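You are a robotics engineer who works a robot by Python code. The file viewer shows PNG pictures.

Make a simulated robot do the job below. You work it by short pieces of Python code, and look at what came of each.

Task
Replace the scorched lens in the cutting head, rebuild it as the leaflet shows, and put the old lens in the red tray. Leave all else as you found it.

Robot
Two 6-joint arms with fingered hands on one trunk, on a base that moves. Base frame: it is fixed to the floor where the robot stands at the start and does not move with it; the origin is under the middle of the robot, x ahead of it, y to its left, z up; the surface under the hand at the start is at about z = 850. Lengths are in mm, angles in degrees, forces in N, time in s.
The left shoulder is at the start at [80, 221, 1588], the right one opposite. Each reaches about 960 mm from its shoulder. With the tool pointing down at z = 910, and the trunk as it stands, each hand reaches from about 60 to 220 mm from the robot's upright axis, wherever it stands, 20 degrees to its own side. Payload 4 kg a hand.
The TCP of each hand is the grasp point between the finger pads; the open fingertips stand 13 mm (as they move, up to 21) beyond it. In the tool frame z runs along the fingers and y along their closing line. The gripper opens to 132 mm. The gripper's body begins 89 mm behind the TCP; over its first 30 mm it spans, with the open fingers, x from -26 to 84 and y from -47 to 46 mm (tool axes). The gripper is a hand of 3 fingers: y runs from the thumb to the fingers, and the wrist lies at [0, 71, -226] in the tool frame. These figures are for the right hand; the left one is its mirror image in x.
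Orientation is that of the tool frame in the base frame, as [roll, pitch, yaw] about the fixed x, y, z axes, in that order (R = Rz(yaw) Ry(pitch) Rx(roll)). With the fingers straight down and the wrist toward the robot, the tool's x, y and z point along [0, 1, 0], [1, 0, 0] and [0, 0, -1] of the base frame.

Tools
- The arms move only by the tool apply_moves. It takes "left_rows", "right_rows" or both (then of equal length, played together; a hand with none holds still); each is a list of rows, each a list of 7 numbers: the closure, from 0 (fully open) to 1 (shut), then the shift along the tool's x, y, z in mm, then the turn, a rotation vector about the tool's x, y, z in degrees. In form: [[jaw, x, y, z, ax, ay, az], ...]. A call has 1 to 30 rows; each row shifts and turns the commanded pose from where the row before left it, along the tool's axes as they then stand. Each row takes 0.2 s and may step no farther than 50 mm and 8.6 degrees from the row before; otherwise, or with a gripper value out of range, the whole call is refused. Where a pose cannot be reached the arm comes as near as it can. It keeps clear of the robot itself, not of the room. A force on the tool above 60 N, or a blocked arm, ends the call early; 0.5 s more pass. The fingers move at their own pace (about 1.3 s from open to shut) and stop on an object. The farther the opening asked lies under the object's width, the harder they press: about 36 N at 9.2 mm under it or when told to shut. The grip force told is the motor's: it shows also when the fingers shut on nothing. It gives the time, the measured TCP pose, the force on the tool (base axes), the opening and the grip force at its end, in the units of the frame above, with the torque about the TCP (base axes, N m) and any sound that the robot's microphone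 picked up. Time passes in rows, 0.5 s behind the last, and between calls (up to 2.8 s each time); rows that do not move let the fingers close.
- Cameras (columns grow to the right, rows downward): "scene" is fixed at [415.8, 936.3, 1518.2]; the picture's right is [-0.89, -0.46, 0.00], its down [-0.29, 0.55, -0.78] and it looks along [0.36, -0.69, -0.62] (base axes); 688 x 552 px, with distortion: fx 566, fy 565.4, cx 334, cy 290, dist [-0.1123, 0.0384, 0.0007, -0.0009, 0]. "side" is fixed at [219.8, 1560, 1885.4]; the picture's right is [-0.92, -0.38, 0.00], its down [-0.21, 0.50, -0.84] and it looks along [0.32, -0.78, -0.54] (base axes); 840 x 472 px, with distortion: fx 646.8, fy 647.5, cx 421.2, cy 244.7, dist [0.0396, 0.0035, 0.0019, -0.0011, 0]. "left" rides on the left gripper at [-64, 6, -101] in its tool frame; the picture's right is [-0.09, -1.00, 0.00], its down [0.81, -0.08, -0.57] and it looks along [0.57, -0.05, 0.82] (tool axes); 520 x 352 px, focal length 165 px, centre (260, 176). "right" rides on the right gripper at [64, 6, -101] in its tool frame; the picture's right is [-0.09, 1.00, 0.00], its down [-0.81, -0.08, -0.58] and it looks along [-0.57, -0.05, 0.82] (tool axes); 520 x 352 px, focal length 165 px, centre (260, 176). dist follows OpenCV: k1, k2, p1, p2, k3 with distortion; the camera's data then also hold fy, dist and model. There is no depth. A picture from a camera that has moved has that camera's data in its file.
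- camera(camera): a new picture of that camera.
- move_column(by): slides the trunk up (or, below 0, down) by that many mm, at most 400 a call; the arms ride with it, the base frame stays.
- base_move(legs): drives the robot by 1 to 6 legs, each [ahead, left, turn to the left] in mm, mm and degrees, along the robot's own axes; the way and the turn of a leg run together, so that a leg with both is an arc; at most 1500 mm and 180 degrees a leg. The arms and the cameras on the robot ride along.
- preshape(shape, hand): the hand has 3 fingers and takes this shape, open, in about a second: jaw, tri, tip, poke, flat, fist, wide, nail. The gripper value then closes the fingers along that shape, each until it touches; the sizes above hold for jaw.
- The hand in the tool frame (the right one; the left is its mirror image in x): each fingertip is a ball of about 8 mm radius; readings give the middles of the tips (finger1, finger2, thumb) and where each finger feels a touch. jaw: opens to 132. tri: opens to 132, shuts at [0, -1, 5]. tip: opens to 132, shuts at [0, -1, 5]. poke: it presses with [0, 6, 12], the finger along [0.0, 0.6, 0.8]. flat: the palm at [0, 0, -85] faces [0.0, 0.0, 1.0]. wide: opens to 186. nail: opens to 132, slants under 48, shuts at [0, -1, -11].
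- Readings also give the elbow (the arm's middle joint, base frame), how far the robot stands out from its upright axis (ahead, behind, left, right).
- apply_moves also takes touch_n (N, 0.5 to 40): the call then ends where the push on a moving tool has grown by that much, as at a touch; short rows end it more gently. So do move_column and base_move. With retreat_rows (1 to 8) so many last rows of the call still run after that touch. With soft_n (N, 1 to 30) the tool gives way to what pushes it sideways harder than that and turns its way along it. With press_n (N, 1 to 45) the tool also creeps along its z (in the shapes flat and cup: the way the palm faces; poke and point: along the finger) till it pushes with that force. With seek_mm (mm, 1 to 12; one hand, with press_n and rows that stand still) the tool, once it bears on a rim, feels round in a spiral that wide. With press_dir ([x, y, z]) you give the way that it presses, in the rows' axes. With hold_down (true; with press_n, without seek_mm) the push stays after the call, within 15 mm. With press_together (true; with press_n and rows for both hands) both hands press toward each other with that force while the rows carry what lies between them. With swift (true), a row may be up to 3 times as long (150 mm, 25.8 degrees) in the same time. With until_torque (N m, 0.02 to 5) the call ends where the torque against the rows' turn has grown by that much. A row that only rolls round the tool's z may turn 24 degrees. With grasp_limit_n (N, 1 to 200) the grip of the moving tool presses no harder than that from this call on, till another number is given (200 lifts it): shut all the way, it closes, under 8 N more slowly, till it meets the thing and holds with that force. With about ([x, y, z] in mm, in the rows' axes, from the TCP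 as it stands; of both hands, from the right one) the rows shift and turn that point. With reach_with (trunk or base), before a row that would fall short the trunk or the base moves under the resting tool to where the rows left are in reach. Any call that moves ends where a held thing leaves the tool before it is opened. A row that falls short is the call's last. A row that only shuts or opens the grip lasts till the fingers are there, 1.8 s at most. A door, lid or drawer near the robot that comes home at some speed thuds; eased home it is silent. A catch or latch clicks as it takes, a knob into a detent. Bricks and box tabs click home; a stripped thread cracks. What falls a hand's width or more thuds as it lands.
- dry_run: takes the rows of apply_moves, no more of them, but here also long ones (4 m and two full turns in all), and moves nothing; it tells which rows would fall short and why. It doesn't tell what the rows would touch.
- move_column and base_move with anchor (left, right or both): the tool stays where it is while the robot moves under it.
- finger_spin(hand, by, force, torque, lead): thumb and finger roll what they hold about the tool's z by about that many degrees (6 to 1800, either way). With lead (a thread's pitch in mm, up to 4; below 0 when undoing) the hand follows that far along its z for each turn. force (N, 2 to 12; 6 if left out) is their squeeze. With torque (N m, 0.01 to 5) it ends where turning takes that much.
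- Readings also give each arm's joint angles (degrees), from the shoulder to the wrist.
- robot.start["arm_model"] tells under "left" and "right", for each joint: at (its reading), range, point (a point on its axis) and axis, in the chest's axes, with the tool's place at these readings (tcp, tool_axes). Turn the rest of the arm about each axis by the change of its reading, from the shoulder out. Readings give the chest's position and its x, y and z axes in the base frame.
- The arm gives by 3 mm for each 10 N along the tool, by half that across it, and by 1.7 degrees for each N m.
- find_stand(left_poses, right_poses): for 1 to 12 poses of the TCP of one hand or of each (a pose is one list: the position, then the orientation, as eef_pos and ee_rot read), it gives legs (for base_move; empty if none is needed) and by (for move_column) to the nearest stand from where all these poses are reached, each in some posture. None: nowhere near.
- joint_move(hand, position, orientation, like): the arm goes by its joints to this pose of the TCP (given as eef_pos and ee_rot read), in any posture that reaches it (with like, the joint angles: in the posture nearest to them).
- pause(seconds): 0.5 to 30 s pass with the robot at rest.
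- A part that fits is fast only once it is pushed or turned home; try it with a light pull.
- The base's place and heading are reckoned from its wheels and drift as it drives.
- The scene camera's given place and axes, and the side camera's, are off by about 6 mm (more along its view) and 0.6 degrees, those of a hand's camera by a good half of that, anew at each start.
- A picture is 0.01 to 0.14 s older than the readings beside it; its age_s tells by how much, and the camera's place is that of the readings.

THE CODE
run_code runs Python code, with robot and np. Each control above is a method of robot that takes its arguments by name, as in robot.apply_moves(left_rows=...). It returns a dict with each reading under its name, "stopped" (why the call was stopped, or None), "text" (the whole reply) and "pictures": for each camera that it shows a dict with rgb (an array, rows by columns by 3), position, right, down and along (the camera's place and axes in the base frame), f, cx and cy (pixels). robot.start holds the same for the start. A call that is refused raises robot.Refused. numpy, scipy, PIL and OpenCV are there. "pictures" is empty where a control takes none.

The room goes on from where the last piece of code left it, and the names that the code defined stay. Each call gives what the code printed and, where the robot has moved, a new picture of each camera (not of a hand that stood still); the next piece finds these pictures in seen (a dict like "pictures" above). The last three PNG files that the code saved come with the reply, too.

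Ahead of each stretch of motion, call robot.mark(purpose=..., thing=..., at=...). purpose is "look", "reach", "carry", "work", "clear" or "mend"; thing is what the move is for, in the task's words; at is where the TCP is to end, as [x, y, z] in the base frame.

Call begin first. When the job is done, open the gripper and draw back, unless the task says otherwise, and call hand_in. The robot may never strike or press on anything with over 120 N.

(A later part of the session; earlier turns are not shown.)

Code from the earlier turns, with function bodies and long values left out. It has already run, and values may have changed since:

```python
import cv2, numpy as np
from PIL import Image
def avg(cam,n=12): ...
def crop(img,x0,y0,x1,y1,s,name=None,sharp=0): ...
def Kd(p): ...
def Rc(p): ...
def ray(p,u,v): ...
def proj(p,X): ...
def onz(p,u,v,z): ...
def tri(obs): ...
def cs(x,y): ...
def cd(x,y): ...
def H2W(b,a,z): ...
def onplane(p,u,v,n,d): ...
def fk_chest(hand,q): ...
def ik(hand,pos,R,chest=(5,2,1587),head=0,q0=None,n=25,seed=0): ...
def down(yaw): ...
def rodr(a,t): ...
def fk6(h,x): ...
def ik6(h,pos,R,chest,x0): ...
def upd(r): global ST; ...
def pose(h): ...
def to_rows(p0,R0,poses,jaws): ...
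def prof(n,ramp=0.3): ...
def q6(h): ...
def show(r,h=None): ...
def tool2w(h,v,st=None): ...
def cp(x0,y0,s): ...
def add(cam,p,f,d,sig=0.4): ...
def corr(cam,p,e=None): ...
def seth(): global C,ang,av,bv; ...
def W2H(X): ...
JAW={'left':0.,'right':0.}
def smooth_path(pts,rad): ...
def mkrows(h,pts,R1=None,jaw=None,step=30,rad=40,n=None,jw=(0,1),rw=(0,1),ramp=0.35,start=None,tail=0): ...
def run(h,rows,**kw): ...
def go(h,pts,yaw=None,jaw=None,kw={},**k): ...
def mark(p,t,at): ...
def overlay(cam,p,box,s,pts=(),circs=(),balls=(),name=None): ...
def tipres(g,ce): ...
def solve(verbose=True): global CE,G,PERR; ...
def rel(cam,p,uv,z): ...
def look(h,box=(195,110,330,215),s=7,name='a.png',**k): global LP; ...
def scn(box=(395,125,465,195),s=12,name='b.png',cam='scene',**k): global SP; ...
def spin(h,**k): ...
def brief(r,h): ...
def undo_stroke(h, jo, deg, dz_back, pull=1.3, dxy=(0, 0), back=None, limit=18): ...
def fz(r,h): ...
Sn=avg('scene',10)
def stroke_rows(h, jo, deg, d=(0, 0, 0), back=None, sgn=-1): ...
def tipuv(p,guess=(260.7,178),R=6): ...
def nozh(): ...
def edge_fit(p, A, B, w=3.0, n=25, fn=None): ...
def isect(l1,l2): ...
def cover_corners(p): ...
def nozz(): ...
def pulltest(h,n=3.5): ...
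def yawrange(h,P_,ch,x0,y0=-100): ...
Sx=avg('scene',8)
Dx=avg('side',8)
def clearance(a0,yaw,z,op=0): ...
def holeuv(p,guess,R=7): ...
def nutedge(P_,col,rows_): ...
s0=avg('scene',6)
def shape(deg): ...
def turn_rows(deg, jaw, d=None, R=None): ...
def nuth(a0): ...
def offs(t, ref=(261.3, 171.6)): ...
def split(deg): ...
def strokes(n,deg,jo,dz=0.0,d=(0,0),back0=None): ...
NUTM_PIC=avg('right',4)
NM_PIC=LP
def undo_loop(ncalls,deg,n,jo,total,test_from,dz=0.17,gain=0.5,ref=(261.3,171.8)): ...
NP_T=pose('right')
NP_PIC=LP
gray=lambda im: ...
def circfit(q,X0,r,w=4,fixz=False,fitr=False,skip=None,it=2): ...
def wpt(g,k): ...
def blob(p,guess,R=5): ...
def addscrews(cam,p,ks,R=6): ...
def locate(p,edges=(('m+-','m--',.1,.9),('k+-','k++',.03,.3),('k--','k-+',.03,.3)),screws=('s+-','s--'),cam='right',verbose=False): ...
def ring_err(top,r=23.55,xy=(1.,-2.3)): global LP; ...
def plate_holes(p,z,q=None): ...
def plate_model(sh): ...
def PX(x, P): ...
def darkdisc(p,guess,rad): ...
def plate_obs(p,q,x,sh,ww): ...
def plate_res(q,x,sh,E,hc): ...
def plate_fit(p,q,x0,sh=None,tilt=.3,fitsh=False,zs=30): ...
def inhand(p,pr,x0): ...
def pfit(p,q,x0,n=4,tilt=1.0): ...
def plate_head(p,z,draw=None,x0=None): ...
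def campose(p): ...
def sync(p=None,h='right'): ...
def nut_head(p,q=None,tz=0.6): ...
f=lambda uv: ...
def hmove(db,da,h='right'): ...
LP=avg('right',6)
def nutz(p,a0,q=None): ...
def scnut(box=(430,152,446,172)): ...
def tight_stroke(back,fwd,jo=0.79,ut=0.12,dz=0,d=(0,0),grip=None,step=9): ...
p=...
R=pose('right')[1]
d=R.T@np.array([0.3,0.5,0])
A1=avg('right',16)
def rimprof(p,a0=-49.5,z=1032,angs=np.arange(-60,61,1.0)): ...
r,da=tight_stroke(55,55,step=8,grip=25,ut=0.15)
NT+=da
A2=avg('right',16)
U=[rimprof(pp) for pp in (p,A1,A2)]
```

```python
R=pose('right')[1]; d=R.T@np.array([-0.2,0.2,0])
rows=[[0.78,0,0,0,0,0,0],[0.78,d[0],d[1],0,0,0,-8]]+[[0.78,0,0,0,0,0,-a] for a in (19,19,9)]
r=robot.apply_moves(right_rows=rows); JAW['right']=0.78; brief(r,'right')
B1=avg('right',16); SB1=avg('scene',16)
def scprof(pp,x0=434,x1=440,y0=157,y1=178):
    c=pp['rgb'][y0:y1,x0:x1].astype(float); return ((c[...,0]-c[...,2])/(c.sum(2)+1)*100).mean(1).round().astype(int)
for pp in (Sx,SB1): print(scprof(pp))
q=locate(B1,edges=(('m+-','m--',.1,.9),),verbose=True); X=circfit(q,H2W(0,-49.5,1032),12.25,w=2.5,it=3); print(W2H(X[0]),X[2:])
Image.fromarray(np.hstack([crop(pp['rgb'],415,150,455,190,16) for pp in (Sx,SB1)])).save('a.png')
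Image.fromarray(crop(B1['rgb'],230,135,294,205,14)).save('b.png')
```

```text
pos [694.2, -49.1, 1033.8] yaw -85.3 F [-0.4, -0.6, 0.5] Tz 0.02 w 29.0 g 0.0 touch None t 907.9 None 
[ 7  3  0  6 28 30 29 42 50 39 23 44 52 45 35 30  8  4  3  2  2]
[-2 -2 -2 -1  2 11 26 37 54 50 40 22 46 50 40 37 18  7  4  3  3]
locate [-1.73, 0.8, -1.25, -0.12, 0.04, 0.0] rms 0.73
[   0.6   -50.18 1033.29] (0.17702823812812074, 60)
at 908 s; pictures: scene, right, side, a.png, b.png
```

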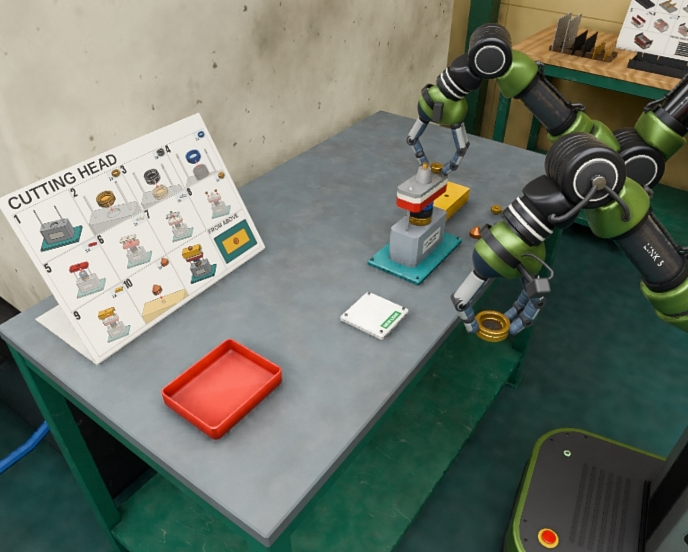

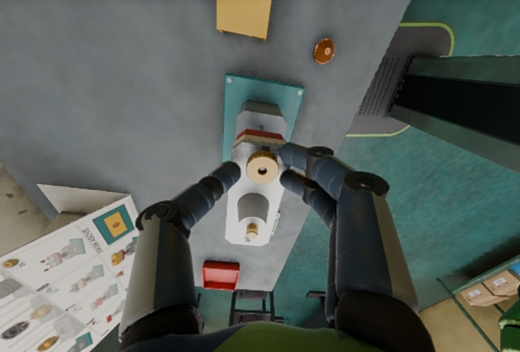

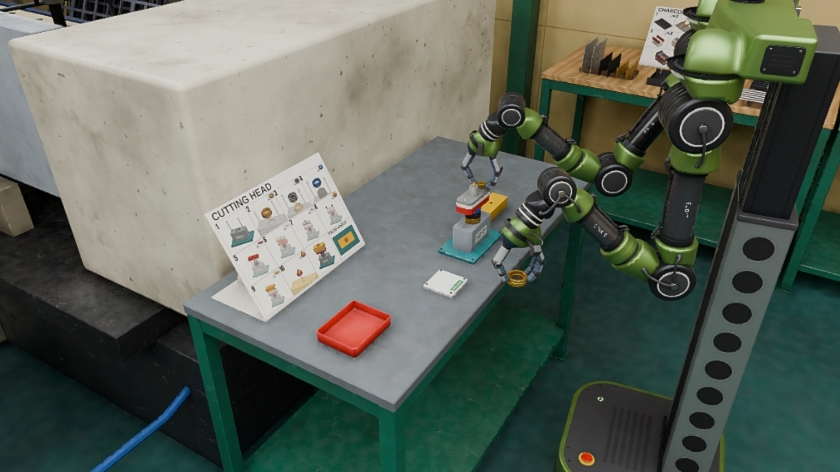

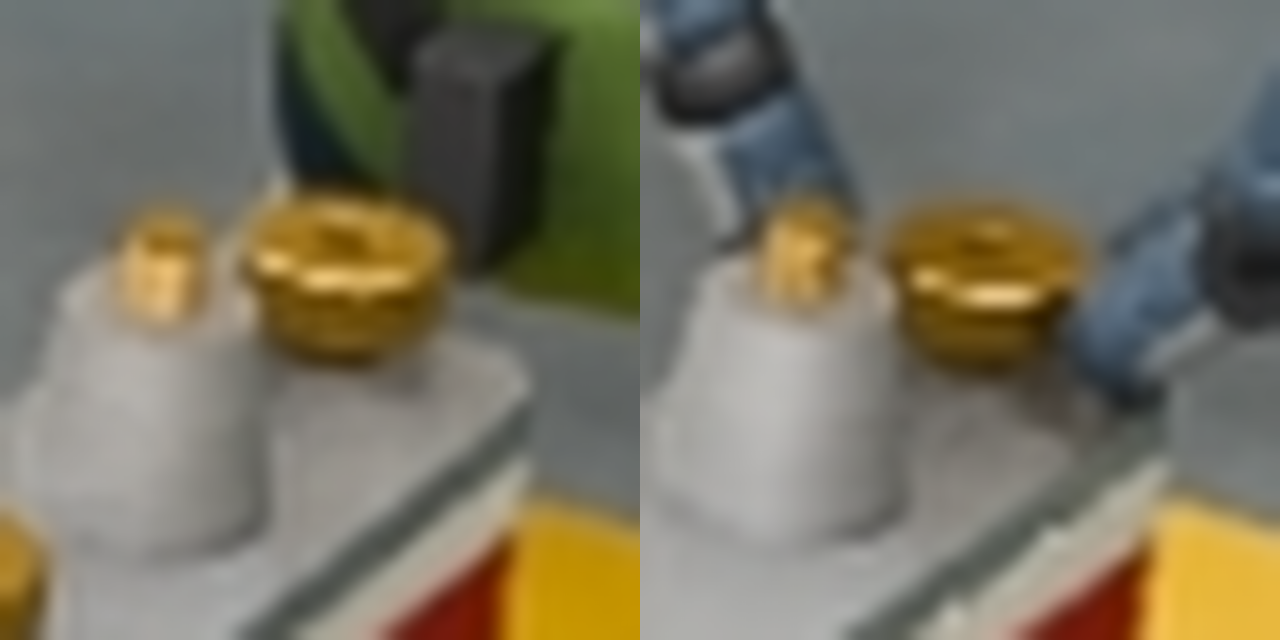

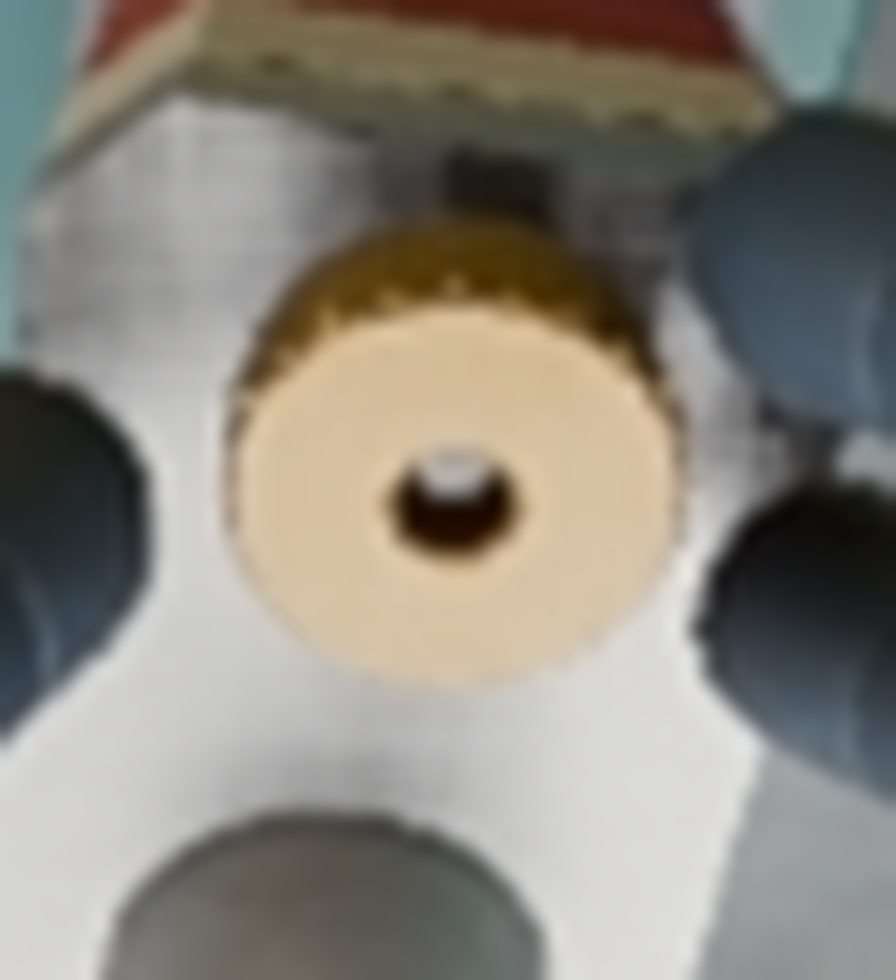

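```python
Image.fromarray(np.hstack([crop(pp['rgb'],390,155,455,235,10) for pp in (Sx,SB1)])).save('a.png')
SD1=avg('side',12)
Image.fromarray(np.hstack([crop(pp['rgb'],448,175,498,235,13) for pp in (Dx,SD1)])).save('b.png')
def redprof(pp,x,y0=188,y1=218):
    c=pp['rgb'][y0:y1,x-1:x+2].astype(float).mean(1); w=np.clip((c[:,0]-c[:,1])/(c[:,0]+10),0,None); w=np.clip((w-.2)/.45,0,1); yy=np.arange(y0,y1)
    return round(float((w*yy).sum()/w.sum()),2),round(float(w.sum()),1)
for x in (400,405,410,415,425,435,441): print(x,redprof(Sx,x,180),redprof(SB1,x,180))
```

```text
400 (204.84, 8.2) (203.01, 8.4)
405 (206.29, 8.4) (204.71, 8.5)
410 (206.75, 10.6) (206.88, 9.3)
415 (208.99, 10.6) (208.25, 10.2)
425 (204.31, 6.8) (203.04, 7.0)
435 (195.8, 6.3) (195.42, 6.5)
441 (191.25, 6.8) (191.0, 6.5)
at 908 s; pictures: a.png, b.png
```

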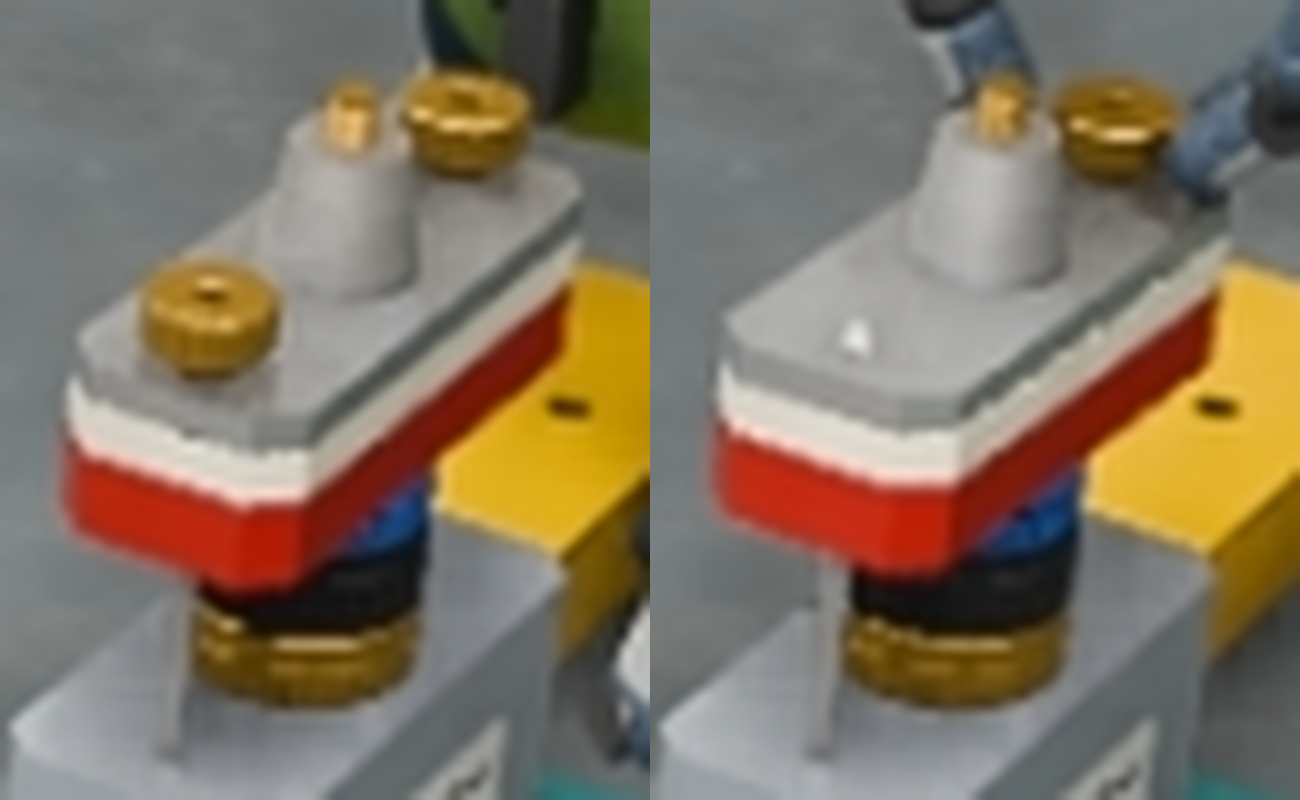

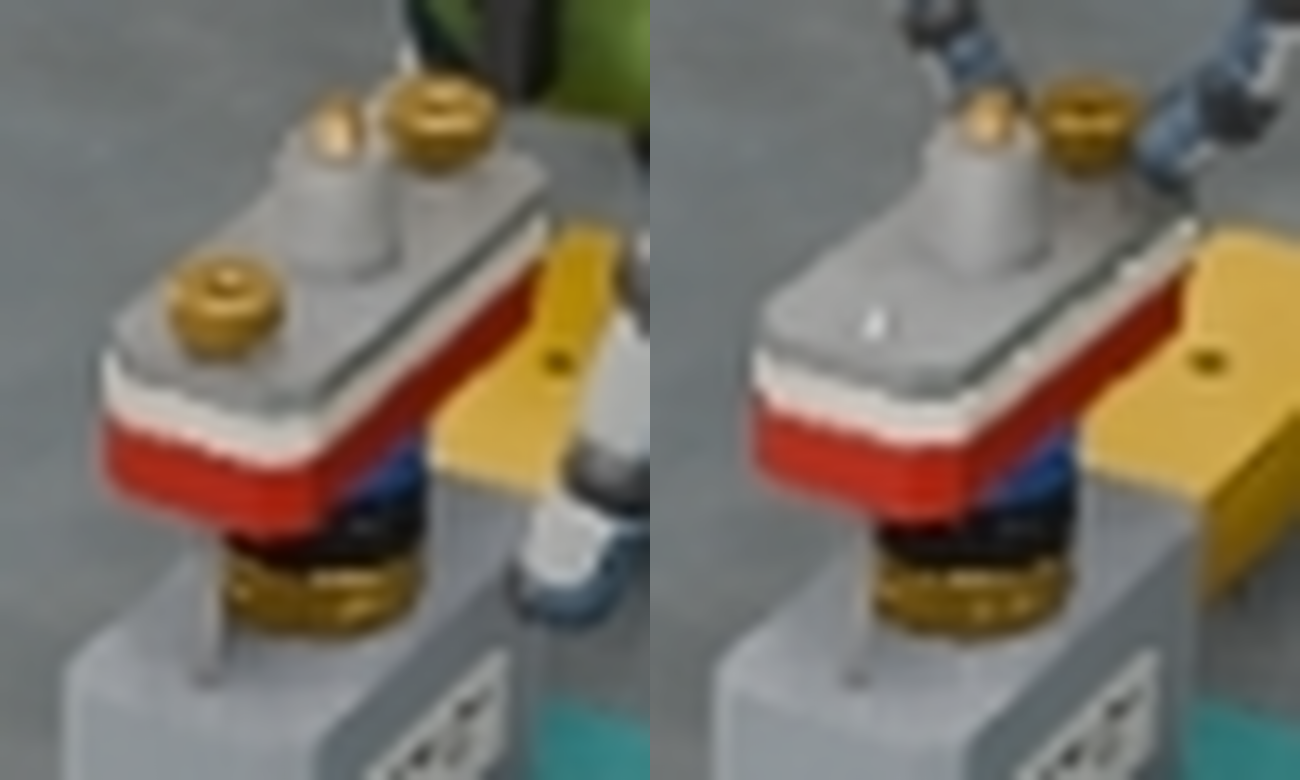

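```python
def farend():
    s=avg('scene',12); return np.array([redprof(Sx,x,180)[0]-redprof(s,x,180)[0] for x in (400,403,405,425,441)]).round(2),s
print(farend()[0])
mark('mend','first nut',[693.2,-49.5,1033.5])
NB=0
for i in range(2):
    rows=strokes(3,-55,0.79,dz=0.05)
    if i==0: rows=rows[1:]
    r=robot.apply_moves(right_rows=rows,grasp_limit_n=14); JAW['right']=1; brief(r,'right'); NB+=165
    f,s=farend(); print(NB,f)
look('right',box=(215,115,305,235),s=7)
Image.fromarray(np.hstack([crop(pp['rgb'],390,155,455,235,10) for pp in (Sx,s)])).save('b.png')
```

```text
[1.83 1.81 1.57 1.26 0.26]
 pos [693.3, -48.3, 1033.0] yaw -85.2 F [-0.8, 2.8, -0.9] Tz -0.08 w 16.4 g 13.8 touch [[7.7, 11.8, 3.9], [-7.8, 8.9, 4.9], [0.1, -10.1, 2.9]] t 917.9 None 
165 [1.13 1.06 0.73 0.65 0.04]
 pos [692.9, -48.3, 1033.2] yaw -85.2 F [-0.7, 5.0, 0.5] Tz -0.05 w 17.4 g 13.8 touch [[7.3, 11.6, 4.5], [-7.7, 8.3, 5.1], [-0.1, -10.6, 2.8]] t 929.0 None 
330 [ 0.28  0.23 -0.12  0.32  0.09]
at 929 s; pictures: scene, right, side, a.png, b.png
```

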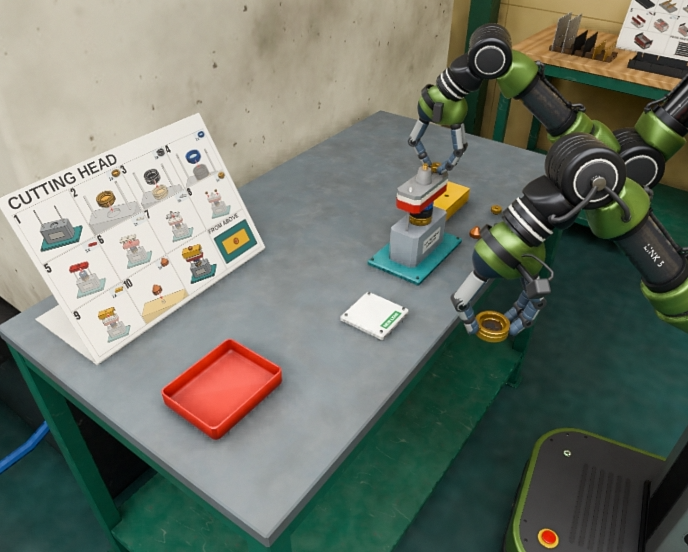

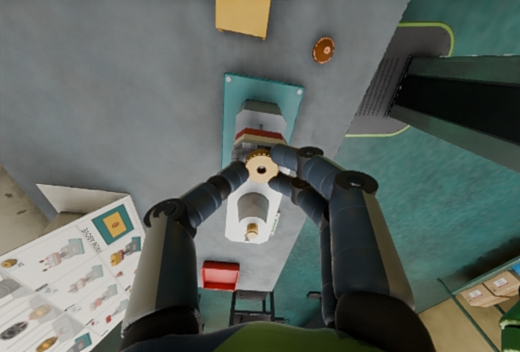

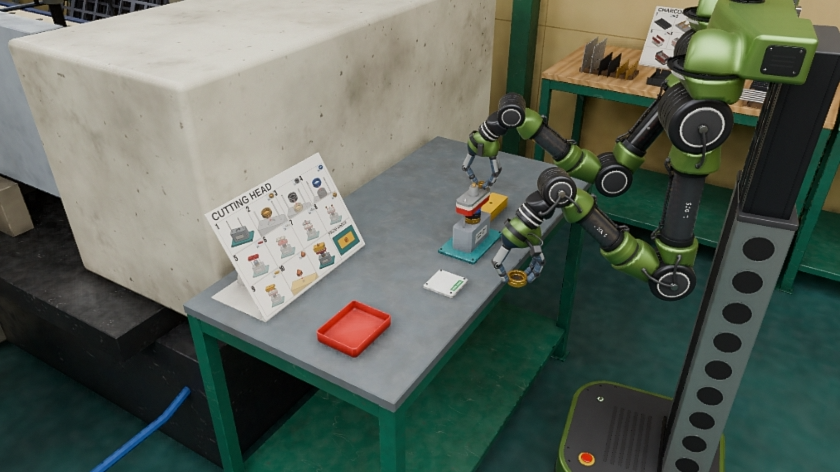

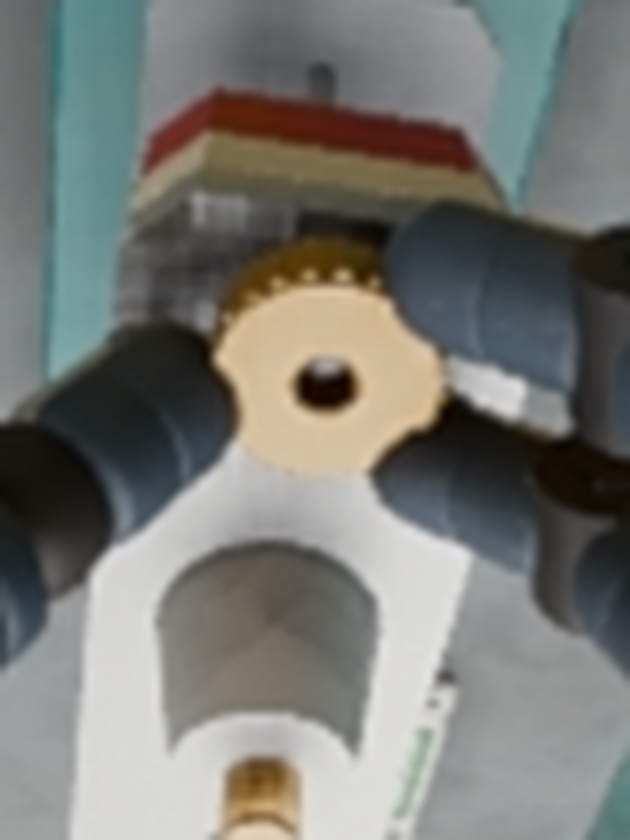

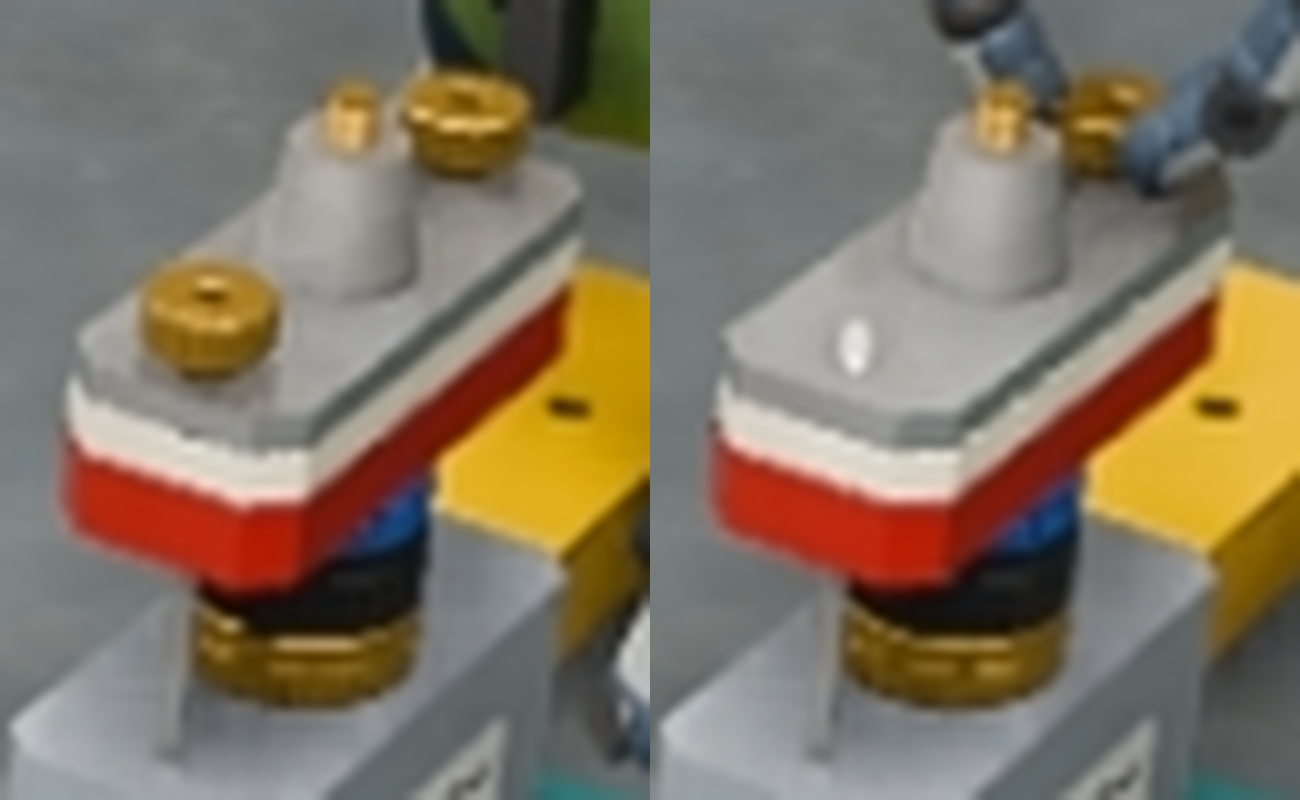

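```python
p=sync()[0]
mark('clear','first nut',[p[0],p[1],1062])
r=robot.apply_moves(right_rows=[[0.76,0,0,0,0,0,0]]); JAW['right']=0.76; brief(r,'right')
p=sync()[0]
T=NP_T[0]
mark('reach','second nut',[T[0],T[1],864.5])
rows=mkrows('right',[[p[0],p[1],1070],[T[0]+25,T[1]+60,1050],[T[0],T[1],975],[T[0],T[1],890]],down(-107.9),jaw=0.72,step=34,rad=22,rw=(0.2,0.8),jw=(0.45,0.8))
print(len(rows))
r=run('right',rows)
look('right',box=(190,90,330,220),s=7)
print(sync(LP))
q=corr('right',LP); X=circfit(q,np.array([T[0],T[1],863.6]),12.25,it=3,fixz=True); print(X)
X2=circfit(corr('right',NP_PIC),np.array([T[0],T[1],863.6]),12.25,it=3); print(X2,campose(NP_PIC))
f,s=farend(); print(f)
Image.fromarray(np.hstack([crop(pp['rgb'],390,155,455,235,10) for pp in (Sx,s)])).save('b.png'); SN1=s
print(scprof(Sx),scprof(s),sep='\n')
```

```text
pos [691.6, -48.8, 1034.3] yaw -85.2 F [0.04, 1.66, 0.02] Tz -0.02 w 32.6 g 0.0 touch None t 930.7 None 
16
right pos [591.0, -239.9, 890.2] rot [180.0, 0.0, -108.1] F [0.2, 0.3, 0.3] T [0.0, 0.03, 0.02] w 38.1 g 0.2 tips [[11.9, 25.2, 5.1], [-12.3, 26.7, 5.3], [0.0, -27.8, 3.8]]
t 935.3 stopped None | chest axes: [[1.0, 0.0004, -0.0015], [-0.0004, 1.0, -0.0002], [0.0015, 0.0002, 1.0]]
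  >> ["right joints allow a turn about the tool's z of: [80.0, 0.0]"] []
  H: [ -68.17 -254.46  890.2 ]
(array([ 590.95, -240.09,  890.07]), array([-179.87,   -0.13, -108.01]))
(array([ 590.65, -240.91,  863.6 ]), 12.25, 0.1857494752198896, 60)
(array([ 591.08, -242.32,  864.5 ]), 12.25, 0.09796277591407421, 60) (array([ 591.33, -243.53,  865.73]), array([-179.76,    0.01, -108.03]))
[0.51 0.44 0.12 0.51 0.26]
[ 7  3  0  6 28 30 29 42 50 39 23 44 52 45 35 30  8  4  3  2  2]
[-2 -2 -2  0  6 17 28 36 48 39 28 36 49 45 35 33 10  4  3  2  2]
at 935 s; pictures: scene, right, side, a.png, b.png
```

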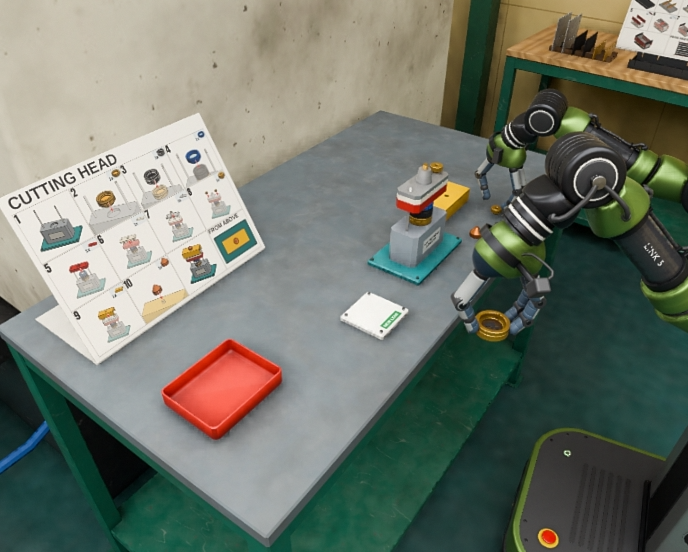

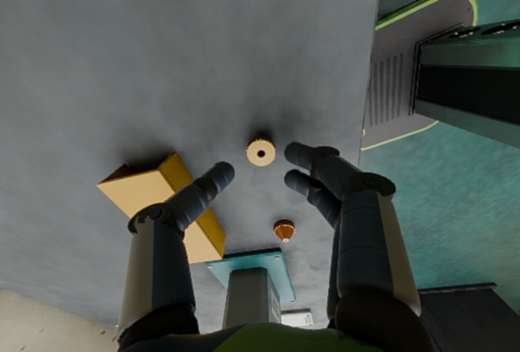

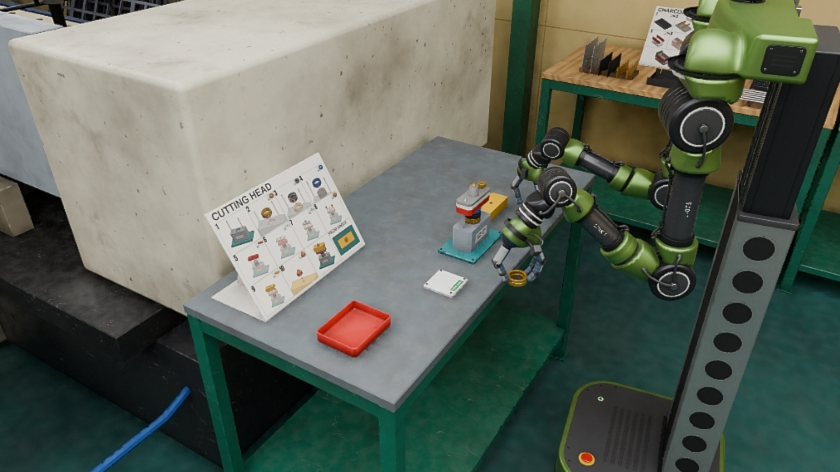

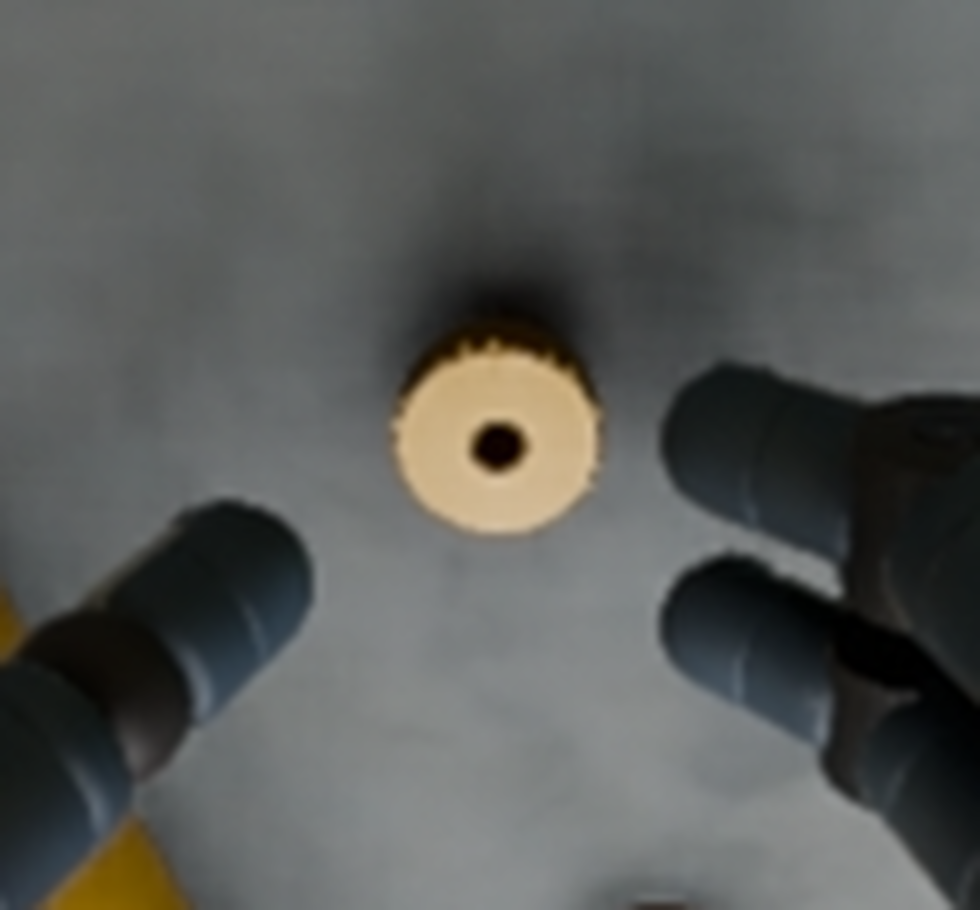

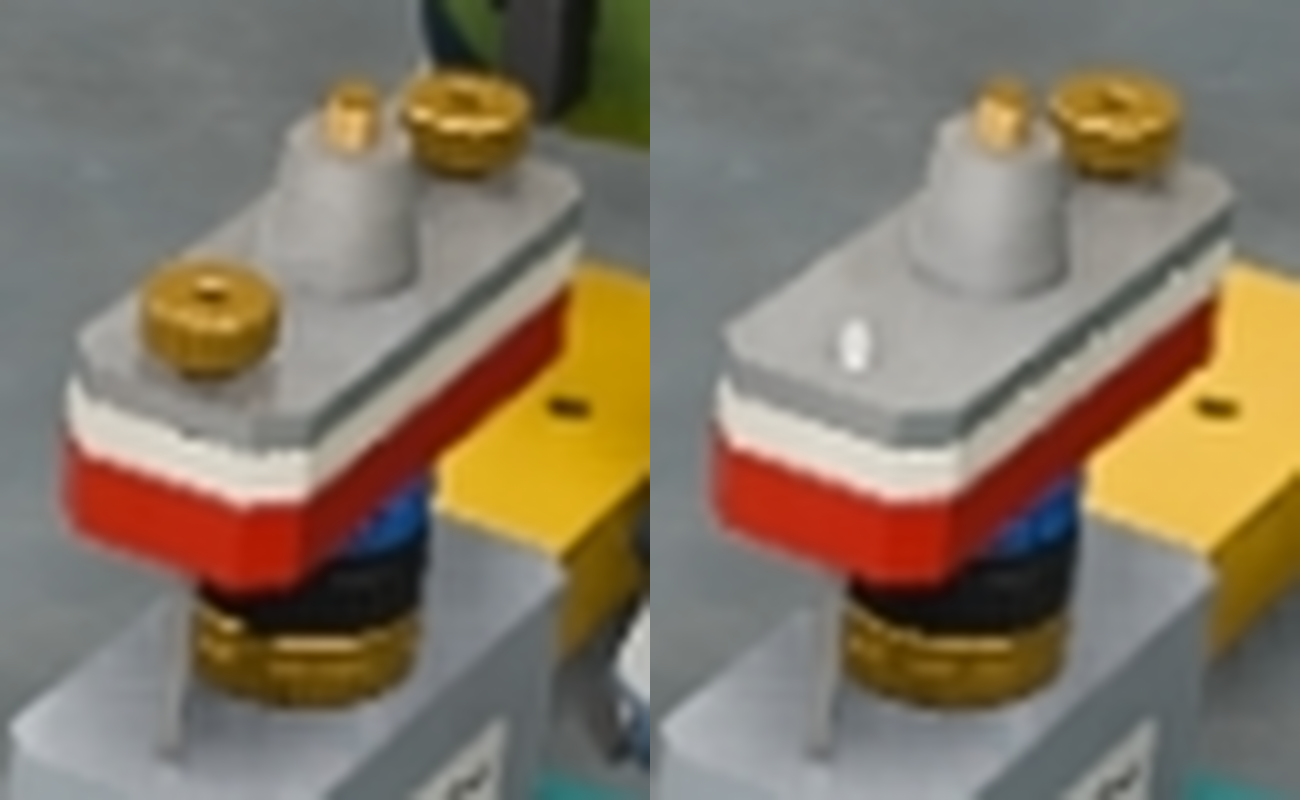

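```python
p,R=pose('right'); d=R.T@(np.array([590.7,-241.2,p[2]])-p)
rows=[[0.74,d[0]*.5,d[1]*.5,5,0,0,0],[0.75,d[0]*.5,d[1]*.5,8,0,0,0],[0.76,0,0,6.5,0,0,0],[0.76,0,0,3.8,0,0,0],[0.76,0,0,1.8,0,0,0]]
r=robot.apply_moves(right_rows=rows); JAW['right']=0.76; brief(r,'right')
t=nuth(0); c=sync()[0]; print(t,offs(t),c)
dz=float(np.clip(c[2]-864.7,0,2)); t2=t+[0,0.72*dz]; o=offs(t2); o=o*(np.abs(o)>0.7); print(dz,o)
r=robot.apply_moves(right_rows=([[0.76,o[0],o[1],dz,0,0,0]] if dz>0.4 or o.any() else [])+[[1,0,0,0,0,0,0]],grasp_limit_n=12); JAW['right']=1; brief(r,'right')
N2=avg('right',5); t=holeuv(N2,(261,172)); c,e=sync(N2); print(t,c)
Image.fromarray(crop(N2['rgb'],215,125,305,215,9)).save('a.png')
```

```text
pos [592.3, -240.8, 865.5] yaw -108.0 F [0.4, -0.3, 0.1] Tz -0.05 w 30.6 g 0.0 touch None t 936.7 None 
[261.98 169.85] [1.46 0.48] [ 592.   -241.36  864.08]
0.0 [1.46 0.  ]
 pos [591.7, -241.6, 864.9] yaw -108.1 F [0.5, 0.1, 2.1] Tz -0.02 w 15.5 g 0.0 touch [[9.3, 13.9, 8.6], None, [0.5, -13.2, 8.4]] t 937.7 None 
[261.64 171.73] [ 591.25 -243.28  865.5 ]
at 938 s; pictures: scene, right, side, a.png
```

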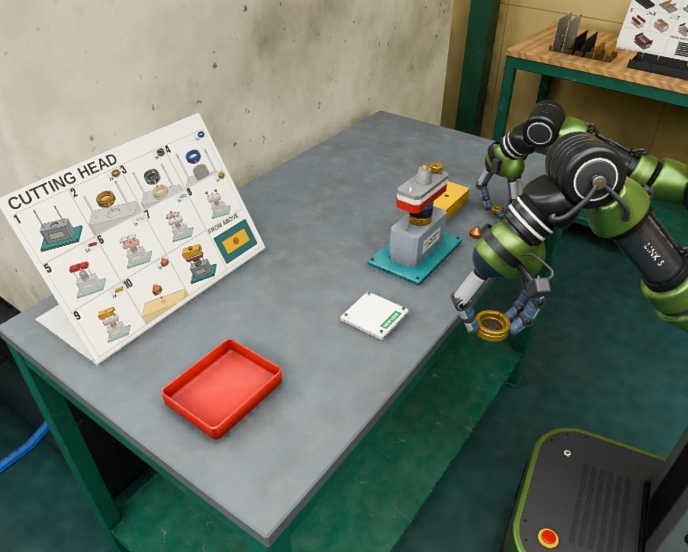

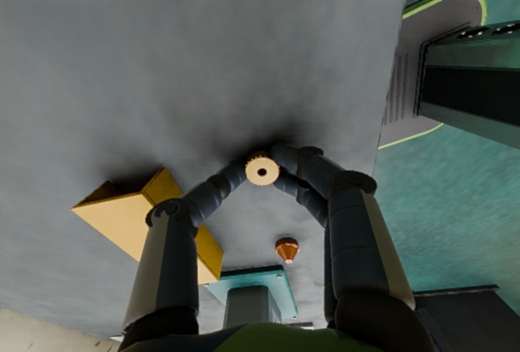

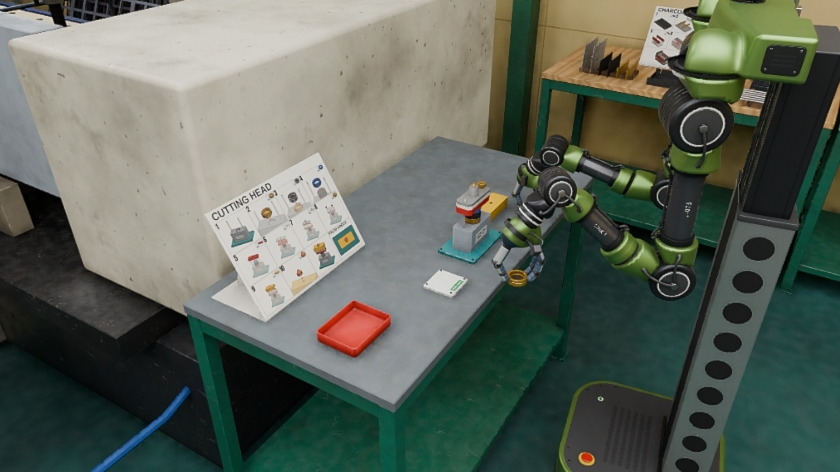

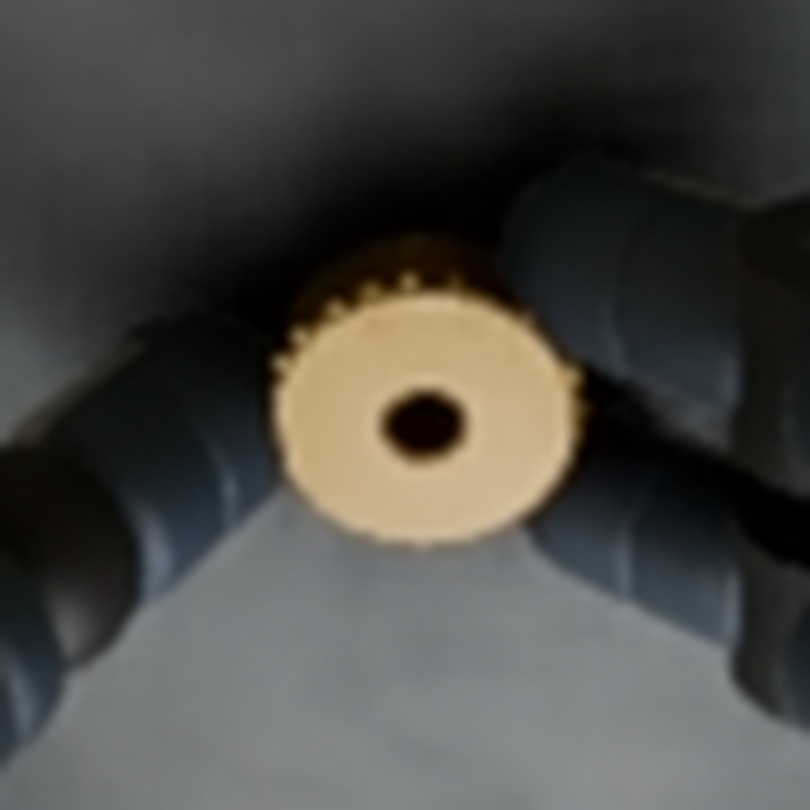

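```python
r=robot.apply_moves(right_rows=[[1,0,0,-0.5,0,0,0],[1,0,0,0,0,0,0]],grasp_limit_n=12); brief(r,'right')
N2=avg('right',5); t=holeuv(N2,(261,172)); c,e=sync(N2); print(t,c)
```

```text
pos [591.3, -243.3, 865.4] yaw -108.1 F [0.5, 0.0, -0.1] Tz 0.02 w 15.6 g 9.8 touch [[6.3, 12.0, 4.7], [-8.0, 11.2, 4.7], [0.2, -9.4, 3.6]] t 938.7 None 
[262.98 171.93] [ 590.75 -244.39  865.21]
at 939 s; pictures: scene, side
```

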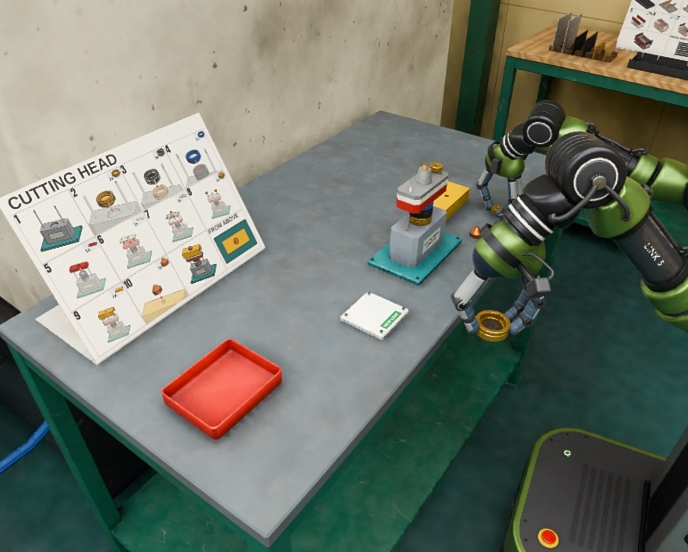

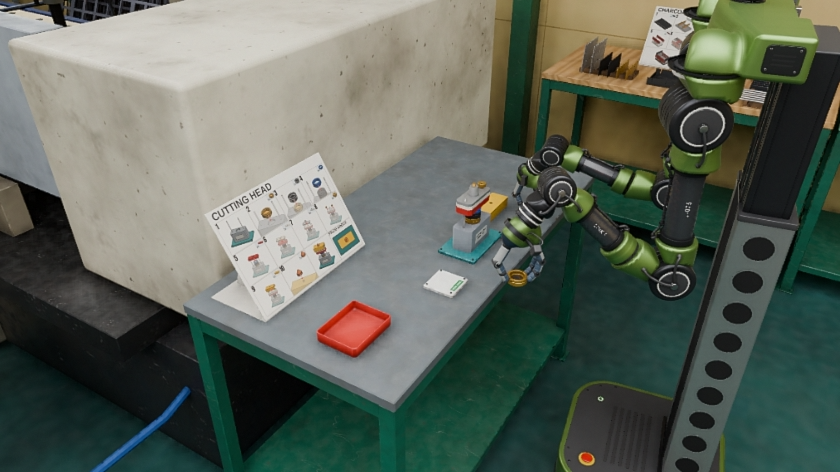

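```python
tg=H2W(0.8,49.0,1044)
mark('carry','second nut',[tg[0],tg[1],1037])
p,R=pose('right')
rows=mkrows('right',[[p[0],p[1],965],H2W(-45,-100,1082),[tg[0],tg[1],1082],tg],down(-76.5),step=32,rad=24,rw=(0.15,0.85))
print(len(rows))
dr=robot.dry_run(right_rows=rows); print(dr['text'][-400:])
r=run('right',rows)
look('right',box=(160,20,360,240),s=5); print(sync(LP),holeuv(LP,(262,172)))
scn(box=(385,150,455,220),s=12)
```

```text
22
every row is in reach
right fingertips at the last pose, as now bent (base frame): [[697.0, 34.0, 1040.0], [692.0, 58.0, 1040.0], [725.0, 53.0, 1041.0]]
right pos [709.2, 50.1, 1045.0] rot [-179.9, 0.4, -76.4] F [0.1, -0.1, -0.9] T [0.02, 0.01, 0.0] w 15.4 g 12.1 tips [[12.3, 16.5, 5.2], [-12.7, 15.0, 5.6], [-0.5, -14.9, 3.8]]
t 944.2 stopped None | chest axes: [[1.0, 0.0004, -0.0022], [-0.0004, 1.0, -0.0009], [0.0022, 0.0009, 1.0]]
  >> ["right joints allow a turn about the tool's z of: [70.0, 0.0]"] ['right_touch: [[8.5, 11.5, 5.0], [-6.6, 10.7, 4.9], [0.2, -8.5, 3.8]]']
  H: [   0.06   51.18 1045.  ]
(array([ 709.78,   49.22, 1043.53]), array([-179.63,    0.26,  -76.45])) [262.65 171.88]
at 944 s; pictures: scene, right, side, a.png, b.png
```

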